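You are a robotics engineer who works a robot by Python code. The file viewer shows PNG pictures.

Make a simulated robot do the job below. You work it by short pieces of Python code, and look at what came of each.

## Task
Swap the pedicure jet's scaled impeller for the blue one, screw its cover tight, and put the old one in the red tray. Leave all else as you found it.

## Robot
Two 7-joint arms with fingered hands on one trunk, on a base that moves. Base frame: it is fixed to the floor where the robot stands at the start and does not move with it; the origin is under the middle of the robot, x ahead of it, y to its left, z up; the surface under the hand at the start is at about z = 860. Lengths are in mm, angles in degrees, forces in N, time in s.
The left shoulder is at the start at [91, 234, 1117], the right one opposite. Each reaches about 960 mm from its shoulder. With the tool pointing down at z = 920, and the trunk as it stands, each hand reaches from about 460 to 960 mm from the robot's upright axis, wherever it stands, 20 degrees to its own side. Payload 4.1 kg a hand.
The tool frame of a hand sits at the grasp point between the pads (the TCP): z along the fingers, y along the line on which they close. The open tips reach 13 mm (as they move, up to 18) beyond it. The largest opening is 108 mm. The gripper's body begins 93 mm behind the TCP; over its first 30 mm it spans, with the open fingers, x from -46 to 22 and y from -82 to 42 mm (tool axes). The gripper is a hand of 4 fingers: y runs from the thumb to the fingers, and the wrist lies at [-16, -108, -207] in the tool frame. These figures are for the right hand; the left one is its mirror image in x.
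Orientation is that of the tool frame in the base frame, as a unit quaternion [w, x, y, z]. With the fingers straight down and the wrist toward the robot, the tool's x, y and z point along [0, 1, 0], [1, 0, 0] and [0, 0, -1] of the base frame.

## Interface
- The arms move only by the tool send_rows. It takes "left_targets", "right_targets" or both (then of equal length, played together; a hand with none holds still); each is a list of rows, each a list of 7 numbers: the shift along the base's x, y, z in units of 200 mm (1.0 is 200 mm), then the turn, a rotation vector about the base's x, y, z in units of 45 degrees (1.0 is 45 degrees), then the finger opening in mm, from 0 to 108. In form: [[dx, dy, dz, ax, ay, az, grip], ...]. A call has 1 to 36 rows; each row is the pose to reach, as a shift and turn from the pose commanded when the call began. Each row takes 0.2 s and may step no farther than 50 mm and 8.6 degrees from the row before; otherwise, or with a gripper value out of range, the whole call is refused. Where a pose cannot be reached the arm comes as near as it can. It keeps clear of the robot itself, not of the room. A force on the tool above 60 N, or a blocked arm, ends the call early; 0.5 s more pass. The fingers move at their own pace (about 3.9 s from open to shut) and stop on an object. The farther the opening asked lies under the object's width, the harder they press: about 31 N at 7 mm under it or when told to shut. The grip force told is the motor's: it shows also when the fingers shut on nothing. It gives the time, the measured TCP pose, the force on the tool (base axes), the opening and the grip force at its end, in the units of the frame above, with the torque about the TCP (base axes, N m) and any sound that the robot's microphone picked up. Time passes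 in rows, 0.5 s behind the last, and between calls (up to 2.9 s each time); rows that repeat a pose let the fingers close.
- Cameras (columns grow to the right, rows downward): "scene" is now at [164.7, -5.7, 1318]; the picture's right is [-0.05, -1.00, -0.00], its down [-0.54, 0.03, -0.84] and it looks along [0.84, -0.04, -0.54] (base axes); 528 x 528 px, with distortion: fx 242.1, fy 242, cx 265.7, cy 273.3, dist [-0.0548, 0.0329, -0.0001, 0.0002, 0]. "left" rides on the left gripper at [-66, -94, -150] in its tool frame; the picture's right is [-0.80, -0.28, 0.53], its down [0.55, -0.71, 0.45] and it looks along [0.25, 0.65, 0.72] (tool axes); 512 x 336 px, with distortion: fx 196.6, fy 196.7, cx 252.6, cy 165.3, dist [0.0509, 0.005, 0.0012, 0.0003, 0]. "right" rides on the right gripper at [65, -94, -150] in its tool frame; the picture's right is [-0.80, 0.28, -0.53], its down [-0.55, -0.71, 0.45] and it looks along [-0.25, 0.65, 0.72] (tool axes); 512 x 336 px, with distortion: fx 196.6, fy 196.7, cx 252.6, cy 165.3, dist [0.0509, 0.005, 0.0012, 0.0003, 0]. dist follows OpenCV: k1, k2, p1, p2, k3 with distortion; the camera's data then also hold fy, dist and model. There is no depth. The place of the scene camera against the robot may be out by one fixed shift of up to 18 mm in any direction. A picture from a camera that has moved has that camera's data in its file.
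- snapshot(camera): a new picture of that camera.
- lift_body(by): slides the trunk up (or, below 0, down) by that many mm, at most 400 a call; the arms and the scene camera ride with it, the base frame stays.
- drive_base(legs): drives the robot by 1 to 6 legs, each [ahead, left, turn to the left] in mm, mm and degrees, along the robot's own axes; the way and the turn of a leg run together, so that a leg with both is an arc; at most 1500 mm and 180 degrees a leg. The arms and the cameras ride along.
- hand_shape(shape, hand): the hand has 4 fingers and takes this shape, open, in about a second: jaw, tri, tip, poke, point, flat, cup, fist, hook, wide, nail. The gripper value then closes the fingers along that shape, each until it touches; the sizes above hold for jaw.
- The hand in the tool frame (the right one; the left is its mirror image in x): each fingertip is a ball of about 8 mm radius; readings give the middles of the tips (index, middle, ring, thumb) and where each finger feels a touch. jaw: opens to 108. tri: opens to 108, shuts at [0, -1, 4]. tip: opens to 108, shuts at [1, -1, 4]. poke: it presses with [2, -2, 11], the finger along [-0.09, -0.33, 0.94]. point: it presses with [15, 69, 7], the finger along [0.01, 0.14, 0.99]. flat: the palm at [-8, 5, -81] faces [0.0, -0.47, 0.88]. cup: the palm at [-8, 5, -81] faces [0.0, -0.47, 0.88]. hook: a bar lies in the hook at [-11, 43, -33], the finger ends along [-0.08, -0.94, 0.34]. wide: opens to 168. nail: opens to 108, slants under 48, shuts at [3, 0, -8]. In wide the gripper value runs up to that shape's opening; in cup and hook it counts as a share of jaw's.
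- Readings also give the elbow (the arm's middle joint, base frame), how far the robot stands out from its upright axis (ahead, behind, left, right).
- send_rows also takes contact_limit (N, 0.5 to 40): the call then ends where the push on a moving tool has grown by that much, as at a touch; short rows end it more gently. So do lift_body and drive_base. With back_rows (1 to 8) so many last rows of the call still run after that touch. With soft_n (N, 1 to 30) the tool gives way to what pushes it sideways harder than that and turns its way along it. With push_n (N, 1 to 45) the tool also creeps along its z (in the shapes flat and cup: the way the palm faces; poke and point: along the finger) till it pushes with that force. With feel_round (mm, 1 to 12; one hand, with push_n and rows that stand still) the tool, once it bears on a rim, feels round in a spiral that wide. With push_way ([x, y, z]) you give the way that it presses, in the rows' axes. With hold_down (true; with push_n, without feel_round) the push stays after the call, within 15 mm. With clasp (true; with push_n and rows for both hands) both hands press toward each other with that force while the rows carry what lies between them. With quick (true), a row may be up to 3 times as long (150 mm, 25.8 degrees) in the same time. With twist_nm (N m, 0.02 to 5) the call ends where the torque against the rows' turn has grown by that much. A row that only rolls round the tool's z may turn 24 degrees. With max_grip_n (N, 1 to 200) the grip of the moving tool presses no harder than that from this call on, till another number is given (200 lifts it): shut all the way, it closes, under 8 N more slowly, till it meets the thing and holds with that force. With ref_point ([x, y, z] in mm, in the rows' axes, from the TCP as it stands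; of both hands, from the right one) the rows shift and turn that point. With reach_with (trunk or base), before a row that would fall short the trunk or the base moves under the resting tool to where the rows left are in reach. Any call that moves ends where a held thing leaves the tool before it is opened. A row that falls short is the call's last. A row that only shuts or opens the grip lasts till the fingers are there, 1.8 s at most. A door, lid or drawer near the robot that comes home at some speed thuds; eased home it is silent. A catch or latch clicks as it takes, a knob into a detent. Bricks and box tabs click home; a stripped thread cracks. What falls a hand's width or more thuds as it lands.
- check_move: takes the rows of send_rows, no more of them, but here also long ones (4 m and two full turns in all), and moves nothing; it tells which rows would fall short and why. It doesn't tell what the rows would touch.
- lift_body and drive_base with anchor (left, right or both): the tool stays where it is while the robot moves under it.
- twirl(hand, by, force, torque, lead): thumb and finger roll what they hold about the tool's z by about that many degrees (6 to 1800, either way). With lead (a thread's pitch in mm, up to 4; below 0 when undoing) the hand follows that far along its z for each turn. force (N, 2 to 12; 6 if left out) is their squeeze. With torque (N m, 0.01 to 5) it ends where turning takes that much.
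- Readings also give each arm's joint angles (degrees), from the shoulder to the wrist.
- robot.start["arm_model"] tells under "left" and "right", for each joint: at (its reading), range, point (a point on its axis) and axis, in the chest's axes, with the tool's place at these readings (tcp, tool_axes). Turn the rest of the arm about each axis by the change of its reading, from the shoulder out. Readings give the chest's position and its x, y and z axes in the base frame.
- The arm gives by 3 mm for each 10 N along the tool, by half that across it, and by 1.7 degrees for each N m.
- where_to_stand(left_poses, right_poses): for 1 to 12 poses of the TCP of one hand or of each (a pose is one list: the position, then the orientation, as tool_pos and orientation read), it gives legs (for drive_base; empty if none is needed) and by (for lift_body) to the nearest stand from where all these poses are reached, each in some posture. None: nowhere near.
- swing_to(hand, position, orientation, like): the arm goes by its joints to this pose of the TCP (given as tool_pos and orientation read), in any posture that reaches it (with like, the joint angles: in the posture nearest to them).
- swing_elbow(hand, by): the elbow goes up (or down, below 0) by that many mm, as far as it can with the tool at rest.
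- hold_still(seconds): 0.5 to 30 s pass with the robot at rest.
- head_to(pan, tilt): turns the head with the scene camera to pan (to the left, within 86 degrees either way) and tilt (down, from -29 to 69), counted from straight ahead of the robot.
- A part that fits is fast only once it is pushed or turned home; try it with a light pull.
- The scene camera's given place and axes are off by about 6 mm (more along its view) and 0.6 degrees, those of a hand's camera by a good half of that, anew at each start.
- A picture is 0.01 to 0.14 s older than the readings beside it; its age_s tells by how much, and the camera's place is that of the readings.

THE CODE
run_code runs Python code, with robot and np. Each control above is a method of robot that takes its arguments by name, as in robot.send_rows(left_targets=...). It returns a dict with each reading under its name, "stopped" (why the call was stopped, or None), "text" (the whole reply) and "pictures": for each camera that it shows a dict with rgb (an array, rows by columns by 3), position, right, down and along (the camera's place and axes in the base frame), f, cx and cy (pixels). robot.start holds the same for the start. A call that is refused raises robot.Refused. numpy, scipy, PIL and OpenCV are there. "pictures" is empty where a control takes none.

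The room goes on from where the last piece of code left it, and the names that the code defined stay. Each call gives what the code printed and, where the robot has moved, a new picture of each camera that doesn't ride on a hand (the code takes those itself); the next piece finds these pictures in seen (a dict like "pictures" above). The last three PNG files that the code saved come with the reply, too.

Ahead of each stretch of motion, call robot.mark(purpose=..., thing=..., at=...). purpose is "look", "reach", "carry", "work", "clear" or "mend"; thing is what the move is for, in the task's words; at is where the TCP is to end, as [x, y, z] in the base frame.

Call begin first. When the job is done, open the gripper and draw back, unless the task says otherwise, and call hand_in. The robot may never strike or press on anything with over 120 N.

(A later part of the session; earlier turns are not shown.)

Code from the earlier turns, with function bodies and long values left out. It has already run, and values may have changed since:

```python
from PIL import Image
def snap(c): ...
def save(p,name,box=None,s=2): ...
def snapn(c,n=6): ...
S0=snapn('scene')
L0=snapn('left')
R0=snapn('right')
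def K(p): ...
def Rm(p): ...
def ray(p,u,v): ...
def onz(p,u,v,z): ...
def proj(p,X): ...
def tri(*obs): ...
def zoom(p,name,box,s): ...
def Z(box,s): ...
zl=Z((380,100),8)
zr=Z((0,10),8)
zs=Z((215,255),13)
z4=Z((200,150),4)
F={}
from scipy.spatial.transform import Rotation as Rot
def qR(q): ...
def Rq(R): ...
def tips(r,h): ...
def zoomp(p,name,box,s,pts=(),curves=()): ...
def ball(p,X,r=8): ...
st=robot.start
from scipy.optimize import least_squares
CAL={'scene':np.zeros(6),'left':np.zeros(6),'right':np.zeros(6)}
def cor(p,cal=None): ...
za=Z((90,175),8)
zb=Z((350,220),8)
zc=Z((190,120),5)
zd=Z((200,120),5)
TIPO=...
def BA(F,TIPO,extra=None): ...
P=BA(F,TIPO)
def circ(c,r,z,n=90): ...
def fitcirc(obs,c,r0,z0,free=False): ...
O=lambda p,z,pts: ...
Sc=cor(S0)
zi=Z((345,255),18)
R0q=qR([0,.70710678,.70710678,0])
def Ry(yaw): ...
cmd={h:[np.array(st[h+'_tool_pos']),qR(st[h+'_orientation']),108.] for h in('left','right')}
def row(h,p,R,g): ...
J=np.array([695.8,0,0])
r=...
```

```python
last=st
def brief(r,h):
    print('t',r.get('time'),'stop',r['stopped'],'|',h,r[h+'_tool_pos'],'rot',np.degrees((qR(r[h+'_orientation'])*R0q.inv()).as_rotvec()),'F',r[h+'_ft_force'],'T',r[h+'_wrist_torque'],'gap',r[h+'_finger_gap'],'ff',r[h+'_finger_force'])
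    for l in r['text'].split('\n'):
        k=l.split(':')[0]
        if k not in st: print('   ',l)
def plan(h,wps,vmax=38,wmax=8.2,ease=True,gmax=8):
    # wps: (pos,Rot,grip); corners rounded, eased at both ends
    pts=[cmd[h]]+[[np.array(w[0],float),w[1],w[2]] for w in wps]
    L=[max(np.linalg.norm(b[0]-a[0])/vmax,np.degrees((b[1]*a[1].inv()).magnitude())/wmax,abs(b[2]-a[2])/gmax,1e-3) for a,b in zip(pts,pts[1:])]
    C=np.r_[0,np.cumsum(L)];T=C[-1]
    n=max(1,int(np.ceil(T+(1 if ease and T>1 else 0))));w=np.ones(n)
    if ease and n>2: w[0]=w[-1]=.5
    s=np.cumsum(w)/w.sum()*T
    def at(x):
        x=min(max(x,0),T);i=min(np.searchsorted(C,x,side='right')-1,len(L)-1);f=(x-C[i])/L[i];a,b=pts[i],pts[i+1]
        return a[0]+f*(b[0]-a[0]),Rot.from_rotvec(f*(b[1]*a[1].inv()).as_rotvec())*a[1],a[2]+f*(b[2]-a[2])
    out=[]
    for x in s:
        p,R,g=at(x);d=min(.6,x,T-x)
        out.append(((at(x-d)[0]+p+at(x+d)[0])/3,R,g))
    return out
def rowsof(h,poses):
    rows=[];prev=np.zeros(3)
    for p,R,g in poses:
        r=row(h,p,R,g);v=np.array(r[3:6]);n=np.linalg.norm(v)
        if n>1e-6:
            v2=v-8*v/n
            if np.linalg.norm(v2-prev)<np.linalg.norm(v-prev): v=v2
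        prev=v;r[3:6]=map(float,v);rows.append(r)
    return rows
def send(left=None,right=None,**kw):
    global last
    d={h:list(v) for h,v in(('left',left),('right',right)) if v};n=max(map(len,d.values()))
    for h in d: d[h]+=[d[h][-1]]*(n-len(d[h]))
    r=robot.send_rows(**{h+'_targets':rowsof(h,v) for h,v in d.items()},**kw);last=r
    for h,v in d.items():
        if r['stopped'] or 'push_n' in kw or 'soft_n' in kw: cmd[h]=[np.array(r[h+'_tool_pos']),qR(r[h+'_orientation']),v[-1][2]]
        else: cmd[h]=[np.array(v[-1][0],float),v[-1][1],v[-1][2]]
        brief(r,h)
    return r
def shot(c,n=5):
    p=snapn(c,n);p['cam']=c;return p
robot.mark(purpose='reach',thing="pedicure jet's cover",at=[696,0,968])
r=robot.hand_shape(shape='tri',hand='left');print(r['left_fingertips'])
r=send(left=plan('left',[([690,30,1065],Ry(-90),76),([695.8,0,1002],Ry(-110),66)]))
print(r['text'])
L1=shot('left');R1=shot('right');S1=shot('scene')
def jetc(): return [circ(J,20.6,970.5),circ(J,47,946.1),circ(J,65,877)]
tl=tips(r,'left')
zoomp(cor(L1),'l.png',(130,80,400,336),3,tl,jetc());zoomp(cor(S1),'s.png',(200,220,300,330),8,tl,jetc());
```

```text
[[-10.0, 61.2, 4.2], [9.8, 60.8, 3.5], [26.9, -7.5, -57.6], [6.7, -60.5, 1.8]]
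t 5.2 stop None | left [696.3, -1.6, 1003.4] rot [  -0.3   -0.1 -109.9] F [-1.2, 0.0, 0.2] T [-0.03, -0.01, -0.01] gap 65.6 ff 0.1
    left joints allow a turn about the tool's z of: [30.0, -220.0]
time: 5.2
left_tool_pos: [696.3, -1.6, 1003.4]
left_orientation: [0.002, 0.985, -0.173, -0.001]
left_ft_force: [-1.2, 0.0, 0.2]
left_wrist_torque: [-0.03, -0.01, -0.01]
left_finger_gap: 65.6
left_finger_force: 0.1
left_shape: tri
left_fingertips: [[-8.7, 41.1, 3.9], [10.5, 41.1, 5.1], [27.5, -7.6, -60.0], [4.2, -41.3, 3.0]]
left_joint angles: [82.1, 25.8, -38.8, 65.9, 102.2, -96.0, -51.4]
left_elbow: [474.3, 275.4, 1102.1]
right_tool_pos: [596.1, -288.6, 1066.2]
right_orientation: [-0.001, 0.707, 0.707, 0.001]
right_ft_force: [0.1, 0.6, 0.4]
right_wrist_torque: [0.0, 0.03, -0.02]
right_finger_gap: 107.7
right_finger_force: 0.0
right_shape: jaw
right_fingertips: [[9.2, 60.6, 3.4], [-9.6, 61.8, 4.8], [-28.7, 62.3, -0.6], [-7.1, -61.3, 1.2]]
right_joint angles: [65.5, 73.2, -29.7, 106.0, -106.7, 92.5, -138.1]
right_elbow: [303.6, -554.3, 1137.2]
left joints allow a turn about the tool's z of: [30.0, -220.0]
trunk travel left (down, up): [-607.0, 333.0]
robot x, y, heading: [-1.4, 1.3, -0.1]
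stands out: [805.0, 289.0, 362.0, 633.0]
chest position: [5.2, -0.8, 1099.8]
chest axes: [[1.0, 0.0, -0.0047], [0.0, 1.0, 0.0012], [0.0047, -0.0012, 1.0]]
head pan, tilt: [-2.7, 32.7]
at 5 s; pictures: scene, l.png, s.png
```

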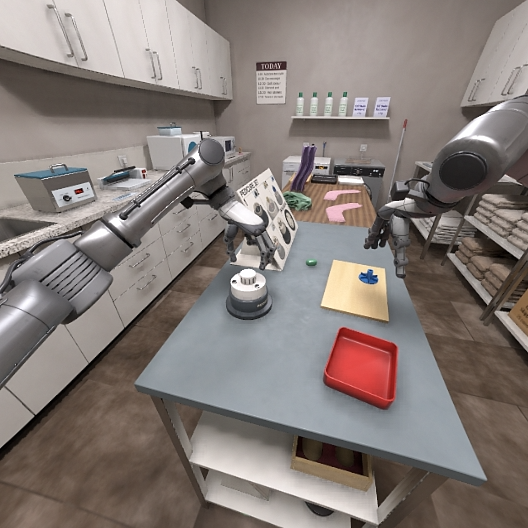

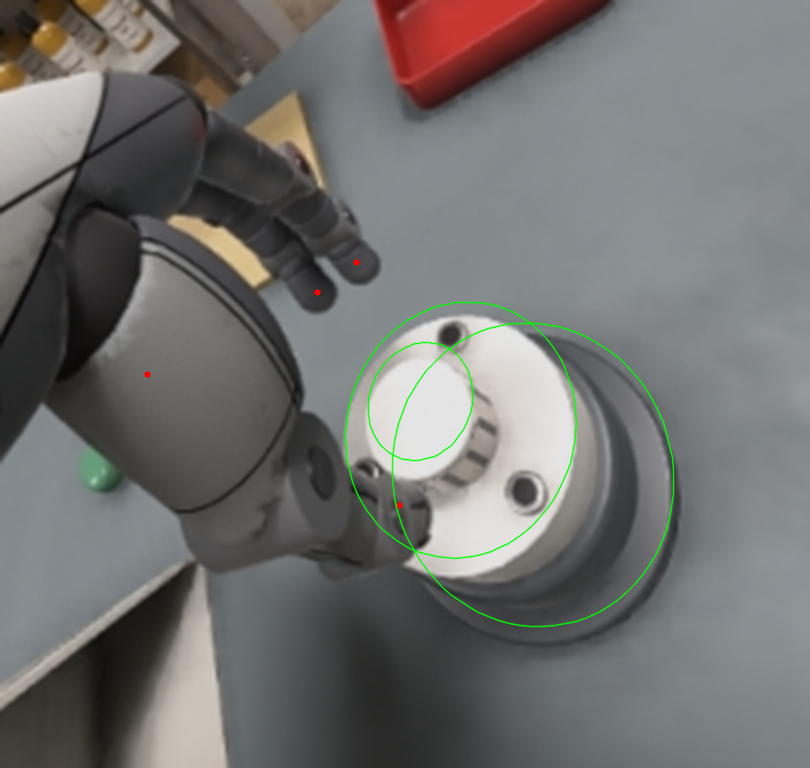

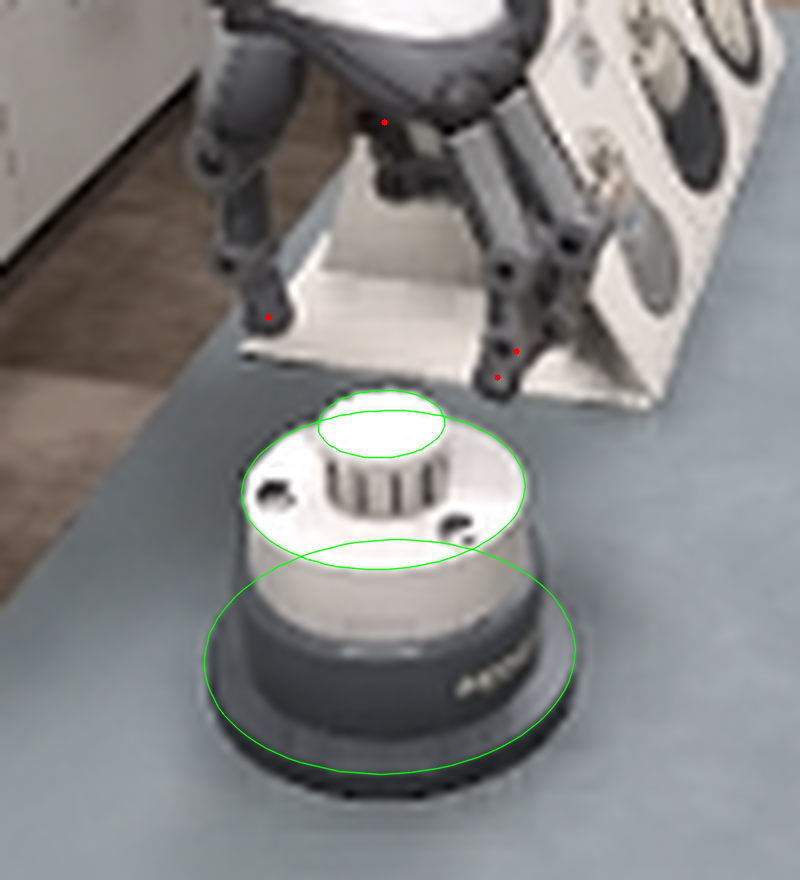

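```python
zoom(L1,'l.png',(0,0,512,336),2.4)
zoom(L1,'l2.png',(235,170,365,305),7)
zoom(R1,'r.png',(0,0,512,336),2)
```

```text
at 5 s; pictures: l.png, l2.png, r.png
```

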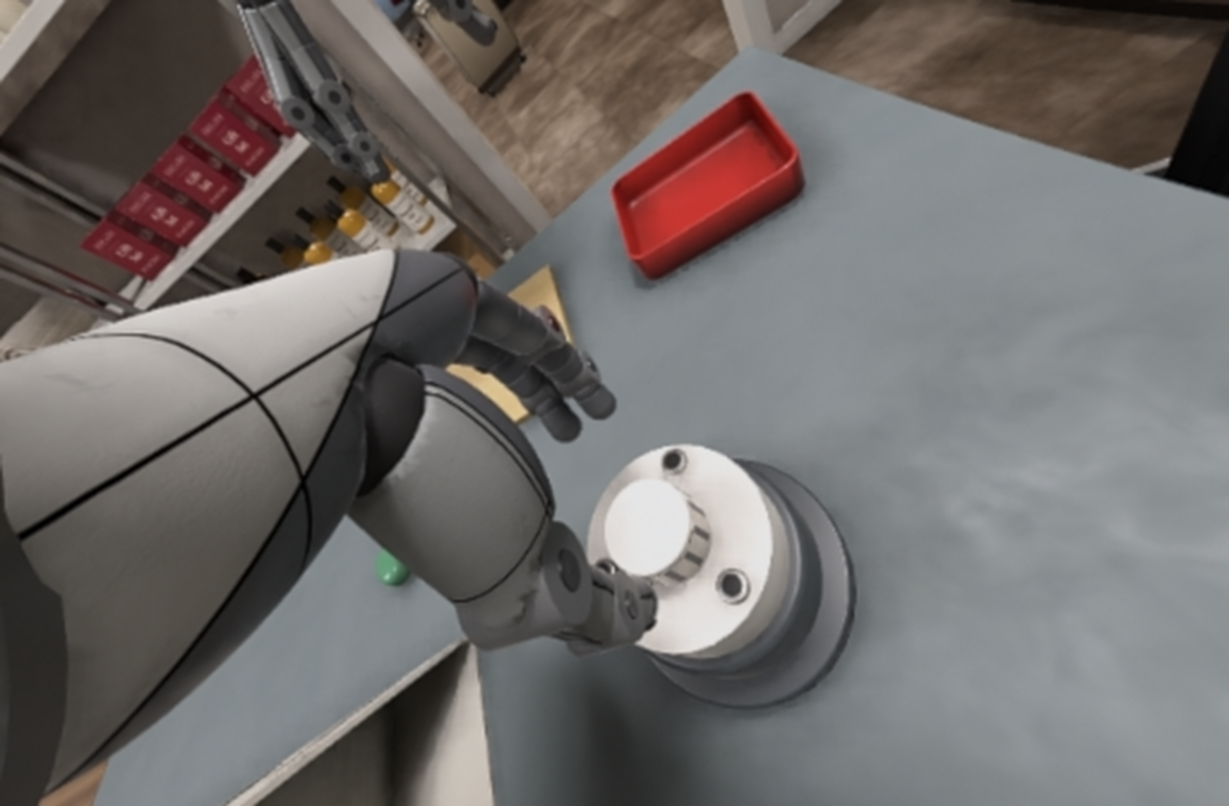

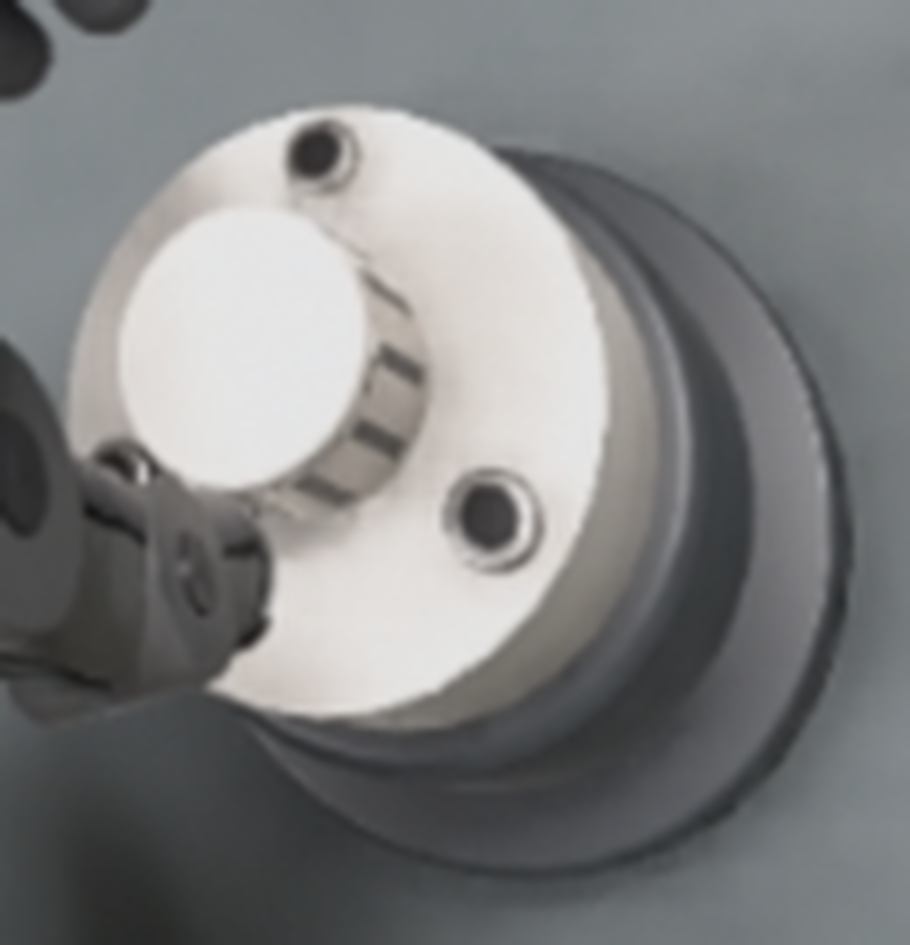

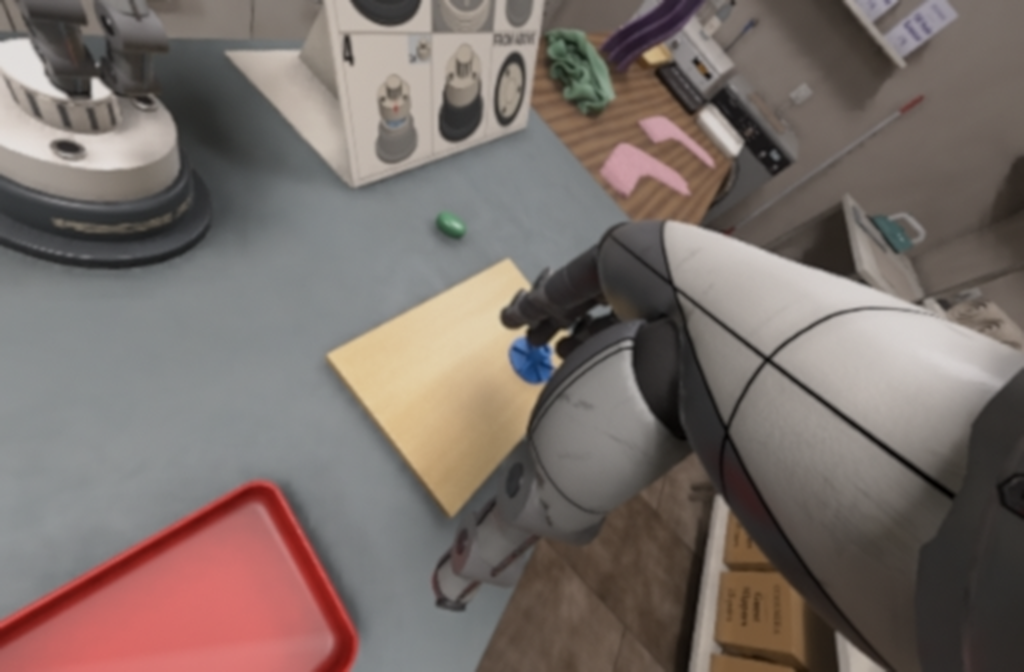

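```python
z7=Z((235,170),7);z24=Z((0,0),2.4);z3=Z((130,80),3)
F['nozA'].append((L1,*z7(314,153)));F['nozB'].append((L1,*z7(489,516)))
F['b3'].append((L1,*z24(548,265)));F['b1'].append((L1,*z24(516,423)))
r1=last
TIPO+=[(L1,r1,'left',0,z3(357,262)),(L1,r1,'left',1,z3(315,291))]
def BA(F,TIPO,extra=None):
    ks=list(F);pics=[]
    for k in ks:
        for p,_,_ in F[k]:
            if not any(p is q for q in pics): pics.append(p)
    n0=21+3*len(ks)
    X0=np.concatenate([CAL['scene'],CAL['left'],CAL['right'],np.zeros(3)]+[tri(*[(cor(p),u,v) for p,u,v in F[k]])[0] for k in ks]+[np.zeros(3*len(pics))])
    ix={id(p):i for i,p in enumerate(pics)}
    def res(x):
        cal={'scene':x[:6],'left':x[6:12],'right':x[12:18]};o=x[18:21];D=x[n0:].reshape(-1,3)
        C={id(p):cor(p,cal) for p in pics}
        r=[x[:6]/[11,11,12,.5,.5,.5],x[6:12]/[2.5,2.5,3.5,.3,.3,.3],x[12:18]/[2.5,2.5,3.5,.3,.3,.3],o/1.5,x[n0:]/.4]
        for i,k in enumerate(ks):
            X=x[21+3*i:24+3*i]
            for p,u,v in F[k]: r.append((proj(C[id(p)],X+D[ix[id(p)]])[0]-[u,v])/.45)
        for p,s,h,i,uv in TIPO:
            X=qR(s[h+'_orientation']).apply(np.array(s[h+'_fingertips'][i])+o*[1 if h=='right' else -1,1,1])+s[h+'_tool_pos']
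            r.append((proj(cor(p,cal),X)[0]-uv)/.9)
        P={k:x[21+3*i:24+3*i] for i,k in enumerate(ks)}
        r.append([(P['b1'][2]-P['b2'][2])/.5,(P['b1'][2]-P['b3'][2])/.5,(P['cardR'][2]-P['cardL'][2])/1.5,(P['nozA'][2]-P['nozB'][2])/.3,(P['nozA'][2]-P['nozC'][2])/.3])
        if extra: r.append(extra(P,cal))
        return np.concatenate(r)
    s=least_squares(res,X0);x=s.x;sd=np.sqrt(np.diag(np.linalg.inv(s.jac.T@s.jac)))
    CAL.update({'scene':x[:6],'left':x[6:12],'right':x[12:18]})
    print('cost',s.cost,len(s.fun)-len(x),CAL,x[18:21]);print(x[n0:].reshape(-1,3).round(1).tolist())
    P={k:x[21+3*i:24+3*i] for i,k in enumerate(ks)}
    for i,k in enumerate(ks): print(k,P[k],sd[21+3*i:24+3*i],[(proj(cor(p),P[k])[0]-[u,v]).round(1).tolist() for p,u,v in F[k]])
    return P
P=BA(F,TIPO)
J=(P['nozA']+P['nozB']+P['nozC'])/3;print(J,[np.linalg.norm(P[k]-J) for k in('nozA','nozB','nozC')])
ct=O(L0,zl,[(172,330),(560,551),(955,300),(590,104),(340,512),(800,505)])+O(R0,zr,[(450,601),(711,460),(100,537),(560,258)])+O(S0,zs,[(207,345),(667,340),(440,470)])+O(L1,z7,[(345,103),(609,400),(320,717),(68,400),(150,205),(530,610),(530,185)])
kt=O(L0,zl,[(366,255),(530,345),(725,240)])+O(R0,zr,[(100,77),(330,328),(455,270),(150,280)])+O(S0,zs,[(435,177),(435,290)])+O(L1,z7,[(118,355),(250,206),(367,335),(230,490)])
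print(fitcirc(ct,J,47,946,True));print(fitcirc(kt,J,20,970,True))
```

```text
cost 1105.572881475261 59 {'scene': array([ 4.2, 22.7, 13.1, -2.2, -1.1, -0.1]), 'left': array([-7.6,  3.1, 17.9, -1.1, -2.7,  0.7]), 'right': array([-1.6, -2.3, -1.5, -1. , -1.5,  0. ])} [ 2.7  2.2 -1.6]
[[0.5, -0.3, 0.2], [-0.5, 0.1, -0.6], [-0.2, 0.2, -0.2], [0.2, 0.1, 0.6]]
nozA [670.6 -24.2 957.8] [0.8 0.8 1.9] [[-0.1, 1.3], [-1.0, -0.6], [0.4, -0.4], [-2.8, -0.5]]
nozB [690.4  34.  958. ] [0.8 0.6 1.9] [[1.8, 1.3], [0.3, 0.1], [-0.0, 1.4]]
nozC [732.7 -13.9 958.2] [1.1 0.8 1.9] [[-0.6, 0.8], [0.3, 0.7]]
cardR [ 858.7 -114.   889.9] [2.  1.2 2.5] [[-0.4, -0.2], [-0.6, 0.4], [0.9, -0.7]]
cardL [911.3  61.7 889.9] [2.4 1.  2.7] [[-0.8, -1.1], [-0.8, 0.4], [0.8, 0.2]]
green [ 895.8 -221.4  900.3] [2.5 1.7 2.6] [[-0.3, -0.1], [-0.7, 0.5], [0.6, -1.0]]
b1 [ 704.7 -203.8  866.4] [1.3 1.4 2.4] [[8.7, -7.2], [-1.2, -2.8], [12.4, -4.8]]
b2 [ 966.2 -319.9  866.5] [3.6 2.3 2.4] [[1.0, 0.4], [-1.2, 0.4]]
b3 [ 608.5 -362.5  867.6] [1.3 2.1 2.4] [[-2.2, 1.8], [0.2, 2.2], [-5.5, 3.4]]
imp [ 823.7 -402.1  869.5] [6.2 4.2 5.9] [[0.1, -0.3], [0.2, -0.0]]
[697.9  -1.4 958. ] [np.float64(35.60375881096203), np.float64(36.12490226112382), np.float64(36.99304313197597)]
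(array([ 45.2, 953.1, 697.9,  -1.4]), array([ 1.4, -0.8,  1. ,  4.6, -1.1, -0.2,  0.6,  1.7,  0.3,  4.7,  0.6,
        1. ,  1.1,  0.3,  0.6, -3.4, -7.5, -5.1, -1.3,  1.3]))
(array([ 20. , 977.5, 697.4,  -0.2]), array([ 1.1, -1.8, -0.9, -0. ,  1.7,  1.1,  0.4,  3.2,  0.9, -4.4, -0.4,
        0.9, -1.6]))
at 5 s; pictures: none, as the robot has not moved
```

```python
F['b1'].pop()
P=BA(F,TIPO)
J=(P['nozA']+P['nozB']+P['nozC'])/3;print(J,[np.linalg.norm(P[k]-J) for k in('nozA','nozB','nozC')])
print(fitcirc(ct,J,47,946,True));print(fitcirc(kt,J,20,970,True))
```

```text
cost 10.466098062070179 57 {'scene': array([10.8,  9.1,  3.3, -0.4, -0.5,  0.3]), 'left': array([1.8, 0.8, 4.2, 0.1, 0. , 0.1]), 'right': array([ 3.4, -2.6,  3.1,  0.1, -0.3,  0.1])} [ 0.4  1.  -0.5]
[[-0.0, -0.1, 0.0], [-0.0, 0.1, 0.0], [-0.1, -0.0, -0.1], [0.1, 0.0, 0.0]]
nozA [671.5 -23.3 948.5] [0.8 0.8 1.9] [[-0.2, 0.0], [0.2, -0.0], [0.1, -0.1], [0.2, -0.2]]
nozB [692.9  36.7 948.5] [0.8 0.6 1.9] [[-0.1, 0.1], [-0.0, -0.1], [0.0, -0.1]]
nozC [734.4 -12.  948.5] [1.1 0.8 1.9] [[-0.1, 0.1], [0.1, 0.1]]
cardR [ 870.2 -111.8  867.1] [2.2 1.2 2.7] [[0.0, 0.1], [0.1, -0.0], [-0.0, -0.2]]
cardL [924.6  71.1 867.5] [2.5 1.1 2.9] [[-0.1, 0.0], [0.1, 0.1], [-0.0, 0.0]]
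green [ 913.  -223.9  872.8] [2.7 1.8 2.9] [[-0.1, -0.1], [-0.1, 0.1], [-0.1, 0.1]]
b1 [ 673.3 -201.8  870.8] [1.4 1.4 2.6] [[0.0, -0.1], [0.1, 0.1]]
b2 [ 936.1 -313.4  870.7] [3.5 2.2 2.6] [[-0.1, 0.1], [0.1, -0.2]]
b3 [ 605.2 -364.5  870.8] [1.3 2.1 2.6] [[0.2, 0.3], [-0.4, -0.1], [0.0, 0.1]]
imp [ 811.9 -399.6  865.3] [6.1 4.1 6.1] [[-0.1, -0.2], [0.3, 0.1]]
[699.6   0.5 948.5] [np.float64(36.84171125343705), np.float64(36.885602474653574), np.float64(36.97866577458659)]
(array([ 47.1, 944.3, 699.7,   0.2]), array([ 0.4,  0.3, -0.3,  0.1, -0.8,  1.1,  0. , -0. , -0.3,  1.1, -0.9,
        1.2, -0.4,  0.2,  0.4, -0. , -0.9, -1.3, -0.1,  0.2]))
(array([ 20.9, 968.9, 699.8,   0.7]), array([-0.4, -0.2, -0.4, -0.2,  0.9, -0.4,  0.1,  1.1, -0. , -0.6, -0.4,
        0.4,  0. ]))
at 5 s; pictures: none, as the robot has not moved
```

```python
J=np.array([699.7,0.4,0]);offL=np.array([.9,.8,0])
def over(yaw,z,off=offL,c=None,e=(0,0,0)):
    c=J if c is None else c
    return np.array([c[0],c[1],z])-Ry(yaw).apply(off)-e
e=np.array(last['left_tool_pos'])-cmd['left'][0];print(e)
robot.mark(purpose='reach',thing="pedicure jet's cover",at=[700,0,964])
p=over(-110,964,e=e*.7)
r=send(left=plan('left',[(p,Ry(-110),56)],vmax=18)+[(p,Ry(-110),30)]*2)
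print(r['left_fingertips'])
L2=shot('left');R2=shot('right')
zoom(L2,'l.png',(160,100,380,300),4);zoom(R2,'r.png',(0,0,130,140),6)
```

```text
[ 0.5 -1.6  1.4]
t 7.8 stop None | left [697.5, 2.8, 962.4] rot [  -0.3   -0.1 -109.8] F [-0.1, -1.2, -0.1] T [-0.03, -0.03, 0.01] gap 32.9 ff 14.9
    left_mean force: [-0.42, -0.86, -0.15]
    left_touch: [[-8.4, 20.2, 4.1], [8.1, 21.2, 3.4], -, [2.1, -19.4, 2.7]]
    right_mean force: [-0.08, -0.07, 0.0]
    left joints allow a turn about the tool's z of: [30.0, -220.0]
[[-10.1, 25.5, 3.5], [9.9, 25.8, 3.7], [27.6, -7.4, -67.2], [1.5, -25.2, 2.1]]
at 8 s; pictures: scene, l.png, r.png
```

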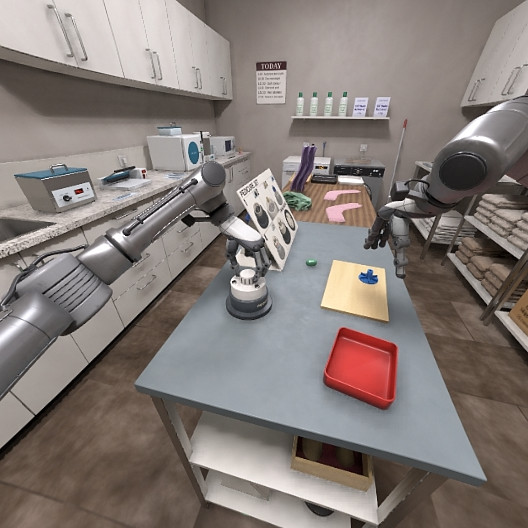

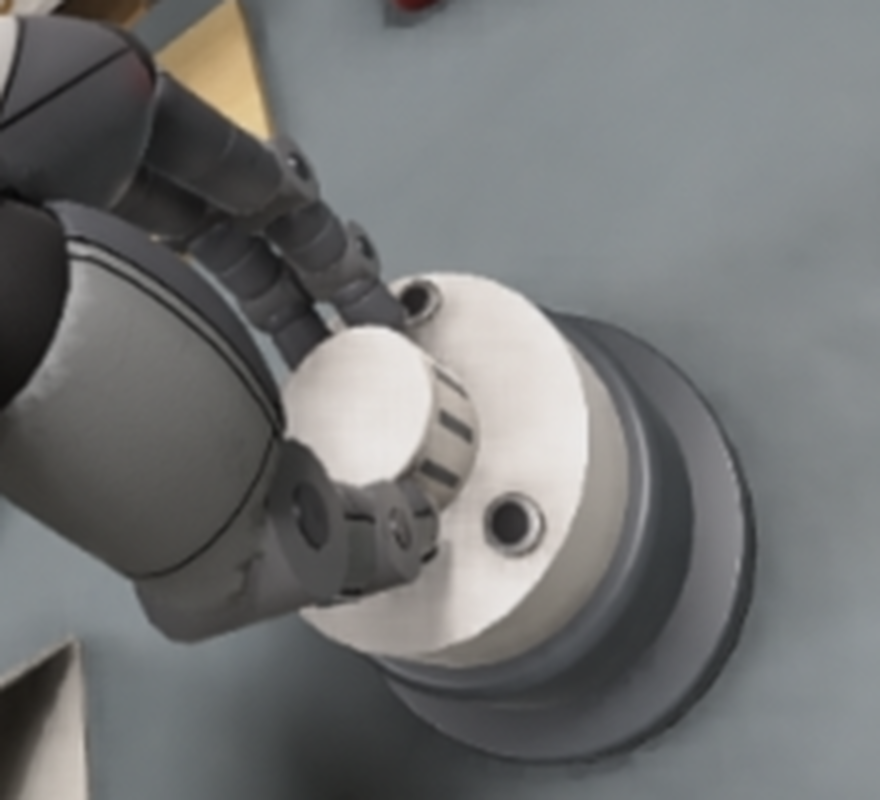

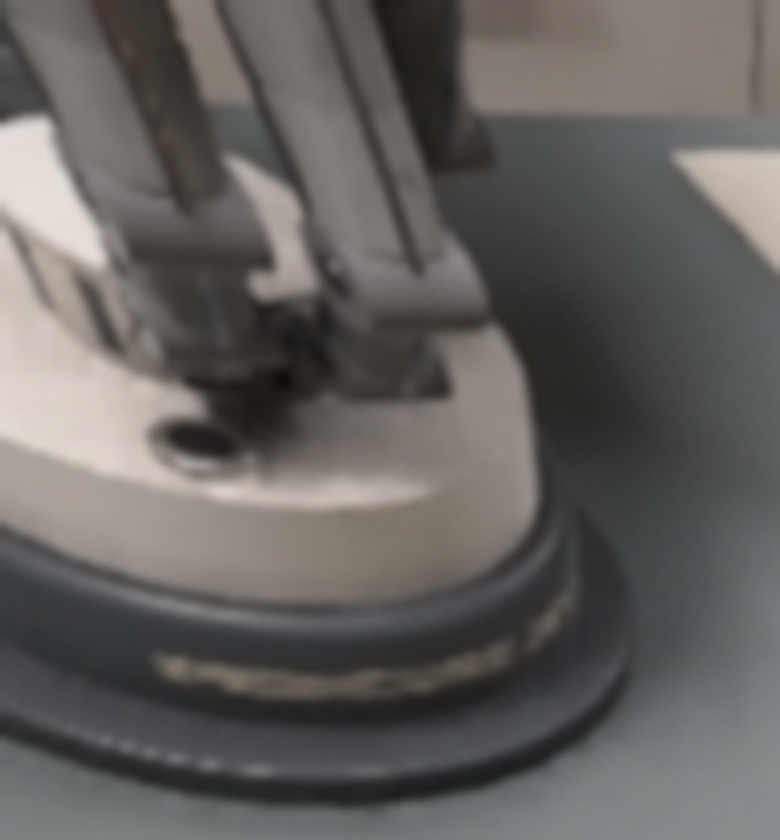

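```python
robot.mark(purpose='work',thing="pedicure jet's cover",at=[700,0,963])
pc=cmd['left'][0].copy()
C0=pc+Ry(-110).apply(offL);print(C0)
poses=[(pc,Ry(-110),20)]+[(over(y,963.1,c=C0+(J-C0)*f),Ry(y),20) for y,f in((-106,.1),(-100,.2),(-92,.3),(-84,.4))]
r=send(left=poses,twist_nm=1.2)
print(r['left_fingertips'])
L3=shot('left');R3=shot('right')
zoom(L3,'l.png',(160,100,380,300),4);zoom(R3,'r.png',(0,0,130,140),6)
```

```text
[699.4   1.5 963. ]
t 9.3 stop None | left [695.6, 2.1, 963.6] rot [ -0.4   0.  -85. ] F [-3.7, 0.1, 0.5] T [0.02, -0.03, -0.37] gap 28.0 ff 30.2
    left_touch: [[-7.5, 17.6, 3.9], [9.0, 21.6, 5.2], -, [2.0, -19.0, 3.5]]
    left joints allow a turn about the tool's z of: [60.0, -200.0]
[[-9.9, 21.9, 4.1], [9.2, 26.6, 4.7], [26.9, -4.0, -71.2], [1.7, -23.8, 3.4]]
at 9 s; pictures: scene, l.png, r.png
```

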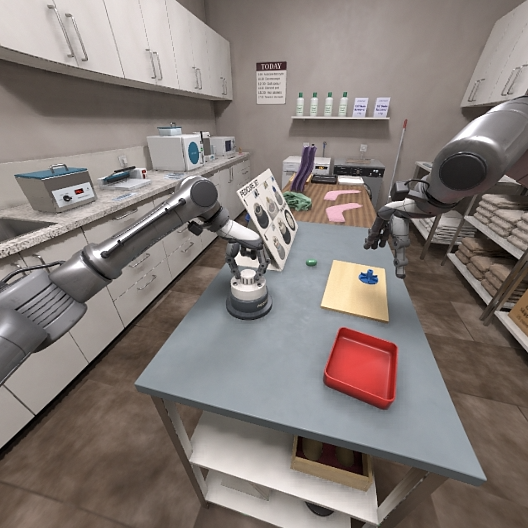

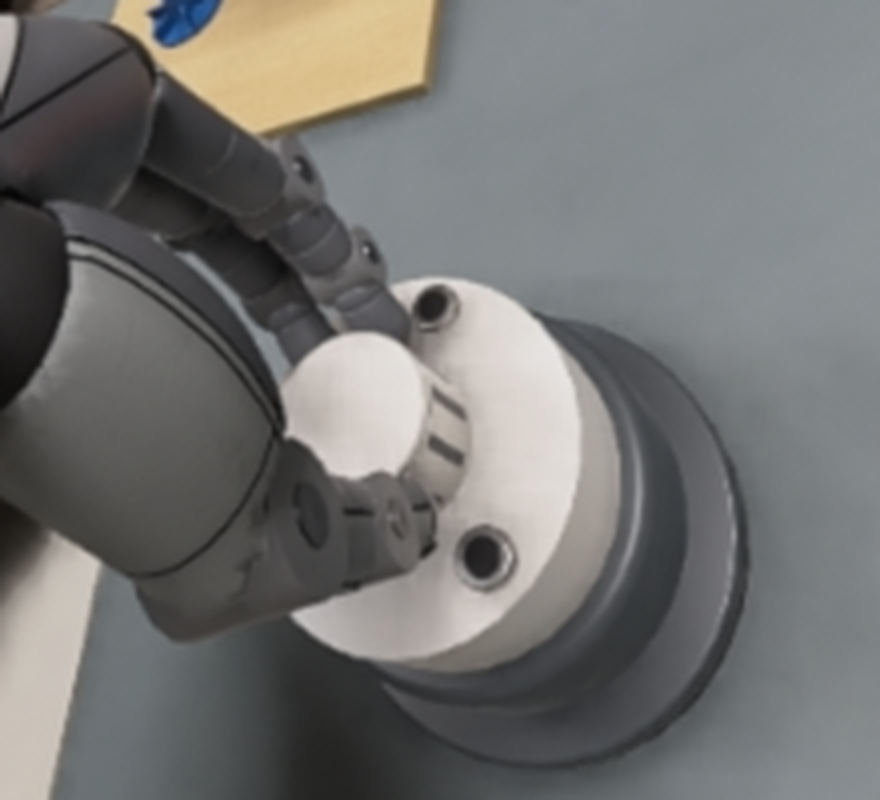

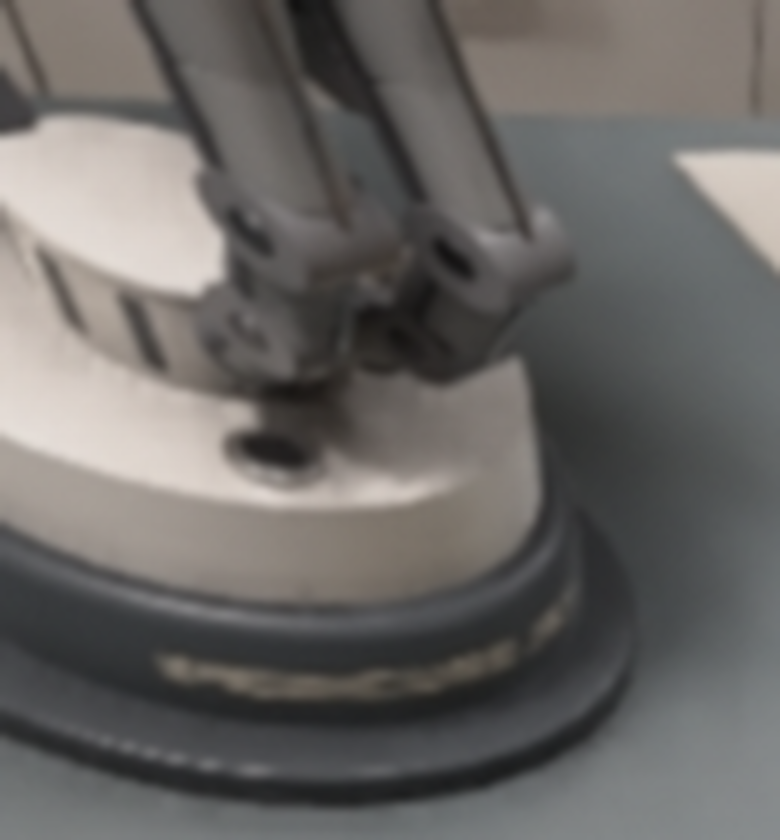

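```python
offL=np.array([1.5,1.2,0])
def turn(y0,y1,z0,z1,g,step=8.4,off=None,c=None):
    n=int(np.ceil(abs(y1-y0)/step))
    return [(over(y0+(y1-y0)*f,z0+(z1-z0)*f,off=offL if off is None else off,c=c),Ry(y0+(y1-y0)*f),g) for f in np.arange(1,n+1)/n]
try:
    r=send(left=turn(-84,95,963.1,965,20,step=14),twist_nm=1.0)
except robot.Refused as ex:
    print(ex); r=send(left=turn(-84,95,963.1,965,20),twist_nm=1.0)
print(r['left_fingertips'],r['left_elbow'])
r4=r;L4=shot('left');R4=shot('right');S4=shot('scene')
zoom(L4,'l.png',(0,0,512,336),2.4);zoom(R4,'r.png',(0,0,130,140),6);zoom(S4,'s.png',(215,255,285,325),13)
```

```text
t 12.5 stop None | left [704.7, 0.1, 966.5] rot [-0.4  0.2 95.2] F [10.0, -3.0, -0.6] T [-0.05, -0.02, -0.05] gap 28.4 ff 31.0
    left_touch: [[-7.8, 18.3, 3.4], [8.7, 20.7, 4.2], -, [1.5, -19.2, 3.2]]
    left joints allow a turn about the tool's z of: [230.0, -20.0]
[[-9.9, 21.9, 4.1], [10.0, 24.7, 4.2], [26.9, -4.0, -71.2], [2.8, -24.6, 3.4]] [460.6, 146.8, 1200.5]
at 12 s; pictures: scene, l.png, r.png, s.png
```

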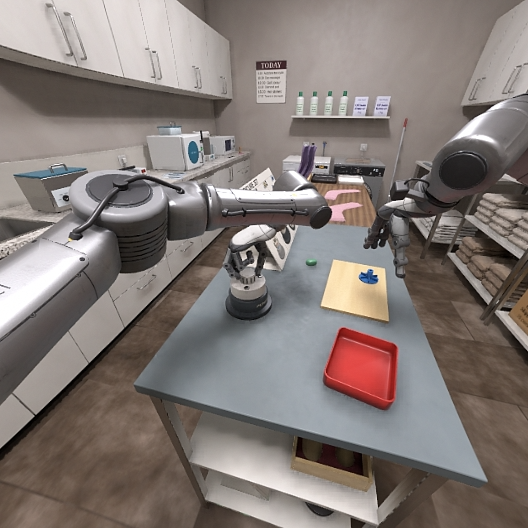

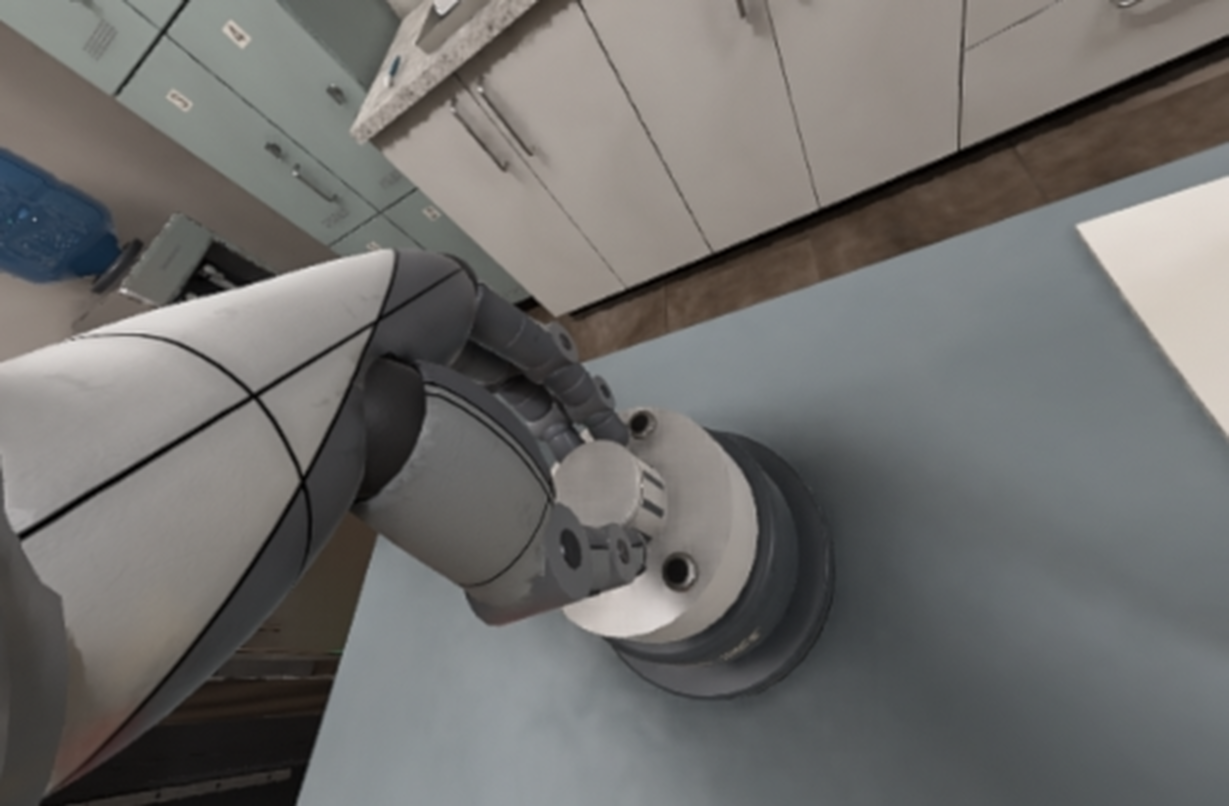

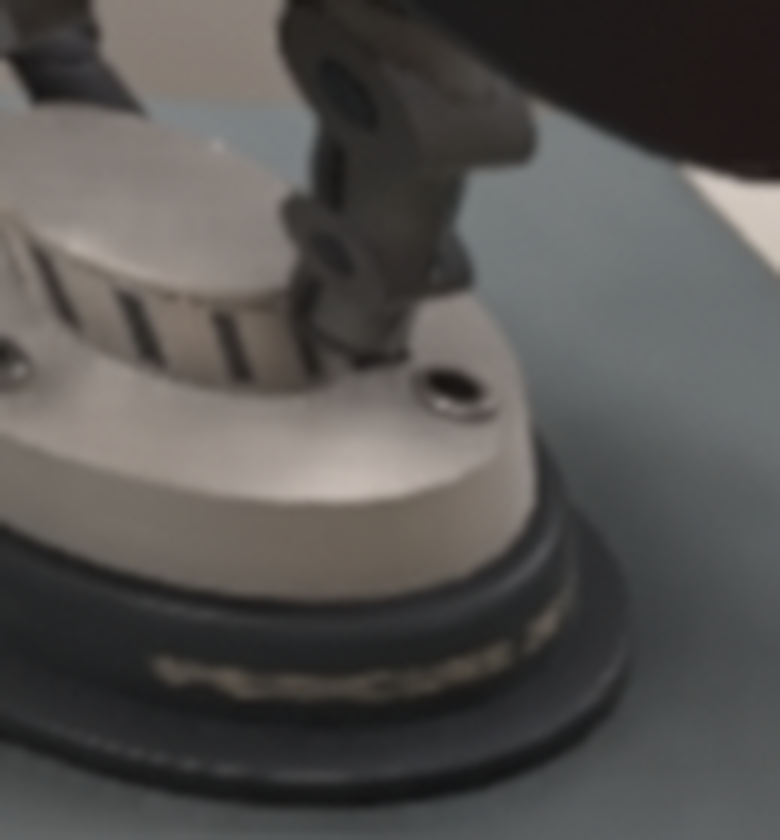

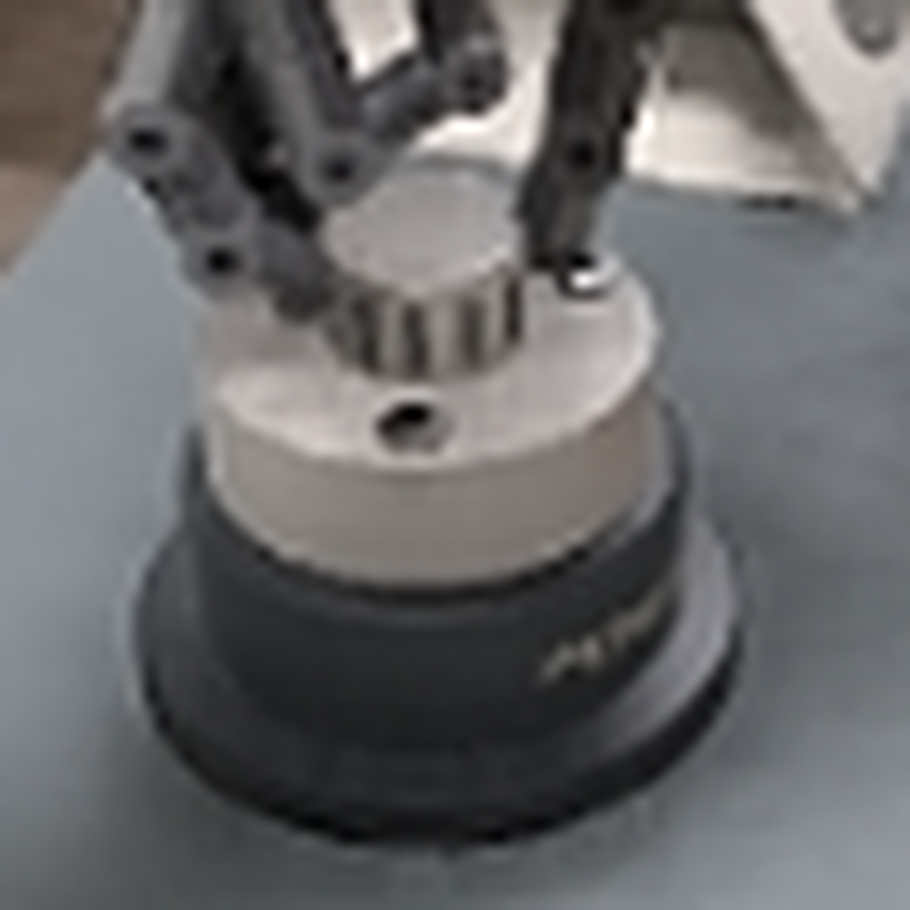

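```python
from scipy import ndimage as ni
def blob(p,u,v,w=5):
    g=p['rgb'].astype(float).mean(2)
    for it in range(3):
        yy,xx=np.mgrid[-w:w+.01:.25,-w:w+.01:.25];a=ni.map_coordinates(g,[v+yy,u+xx],order=1);m=xx**2+yy**2<=w*w
        t=(a[m].min()*.6+np.percentile(a[m],90)*.4);lab,_=ni.label((a<t)&m);k=lab[len(a)//2,len(a)//2];W=(lab==k)*(t-a)
        u+=(W*xx).sum()/W.sum();v+=(W*yy).sum()/W.sum()
    return u,v
z4l=Z((160,100),4)
NZ={'L1':(L1,z7(314,153),z7(489,516),0),'L2':(L2,z4l(414,299),z4l(508,521),0),'L3':(L3,z4l(430,304),z4l(482,557),.1),'L4':(L4,z24(638,423),z24(676,570),1.6)}
def coverpose(p,a,b,z):
    A=onz(cor(p),*blob(p,*a),z);B=onz(cor(p),*blob(p,*b,6),z);d=B-A;n=np.array([d[1],-d[0],0])/np.linalg.norm(d)
    return (A+B)/2+n*18.45,np.linalg.norm(d),np.degrees(np.arctan2(d[1],d[0]))
for k,(p,a,b,dz) in NZ.items(): print(k,coverpose(p,a,b,948.5+dz),p['position'])
print(cmd['left'][0],r4['chest position'],r4['chest axes'],r4['robot x, y, heading'])
for p in (R0,R1,R2,R3,R4): print(p['position'],p['along'].tolist())
print(proj(cor(L4),P['cardL']),z24(1076,226))
```

```text
L1 (array([699.9,   0.3, 948.5]), np.float64(63.59016138923967), np.float64(70.26096894276722)) [ 666.8  110.  1153.1]
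L2 (array([699.8,  -1.1, 948.5]), np.float64(63.99326314041786), np.float64(69.81252857013061)) [ 668.9  112.7 1114.1]
L3 (array([699.6,  -1. , 948.6]), np.float64(63.63133523779735), np.float64(83.96678671830999)) [ 622.5   88.3 1113.5]
L4 (array([699.4,   0.6, 950.1]), np.float64(63.77167923293029), np.float64(-93.19218167122564)) [ 777.5  -87.  1116. ]
[701.3  -0.7 965. ] [8.0, -2.6, 1100.5] [[1.0, 0.0001, -0.0066], [-0.0001, 1.0, 0.0024], [0.0066, -0.0024, 1.0]] [-1.4, 1.4, -0.1]
[ 500.9 -223.  1215.9] [0.6492, -0.2494, -0.7185]
[ 500.5 -223.8 1215.2] [0.6493, -0.2475, -0.7191]
[ 500.7 -224.1 1215.1] [0.6493, -0.2474, -0.7192]
[ 500.5 -223.8 1215.2] [0.6494, -0.2473, -0.7191]
[ 502.2 -223.5 1214.5] [0.6473, -0.2468, -0.7211]
[[451.1  92.1]] (448.0416666666667, 93.875)
at 12 s; pictures: none, as the robot has not moved
```

```python
J=np.array([699.7,0,0]);offL=np.array([1.5,.8,0])
robot.mark(purpose='work',thing="pedicure jet's cover",at=[700,0,968])
poses=[(cmd['left'][0],cmd['left'][1],50)]+turn(95,-110,966.5,966,52,step=19)
poses+=[(poses[-1][0],poses[-1][1],20)]
r=send(left=poses);print(r['left_fingertips'])
L5=shot('left',2)
if not r['stopped'] and np.linalg.norm(r['left_ft_force'])<12:
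    r=send(left=turn(-110,95,966,969,20,step=14),twist_nm=0.8);print(r['left_fingertips'])
L6=shot('left');R6=shot('right');S6=shot('scene')
Image.fromarray(np.hstack([zoomp(p,None,(160,100,380,300),3) for p in(L5,L6)])).save('l.png');zoom(R6,'r.png',(0,0,130,140),6);zoom(S6,'s.png',(215,255,285,325),13)
```

```text
t 18.9 stop None | left [698.8, 0.9, 966.6] rot [   0.    0. -110.] F [0.1, -0.2, -0.6] T [-0.03, 0.03, 0.04] gap 32.1 ff 27.9
    left_touch: [[-8.2, 18.1, 4.4], [9.8, 21.4, 3.6], -, [1.9, -19.7, 2.8]]
    left joints allow a turn about the tool's z of: [30.0, -220.0]
[[-9.9, 21.9, 4.1], [10.0, 24.7, 4.2], [27.0, -8.0, -64.7], [1.9, -25.5, 3.1]]
t 22.4 stop None | left [700.9, -0.8, 968.0] rot [ 0.   0.  95.2] F [5.0, 0.6, -4.5] T [0.05, 0.0, -0.05] gap 27.7 ff 31.3
    left_touch: [[-8.6, 18.4, 4.1], [8.5, 20.5, 4.3], -, [1.7, -18.5, 3.2]]
    left joints allow a turn about the tool's z of: [230.0, -10.0]
[[-10.8, 21.7, 3.2], [10.0, 24.7, 4.2], [27.8, -4.6, -70.9], [1.8, -24.1, 3.2]]
at 22 s; pictures: scene, l.png, r.png, s.png
```

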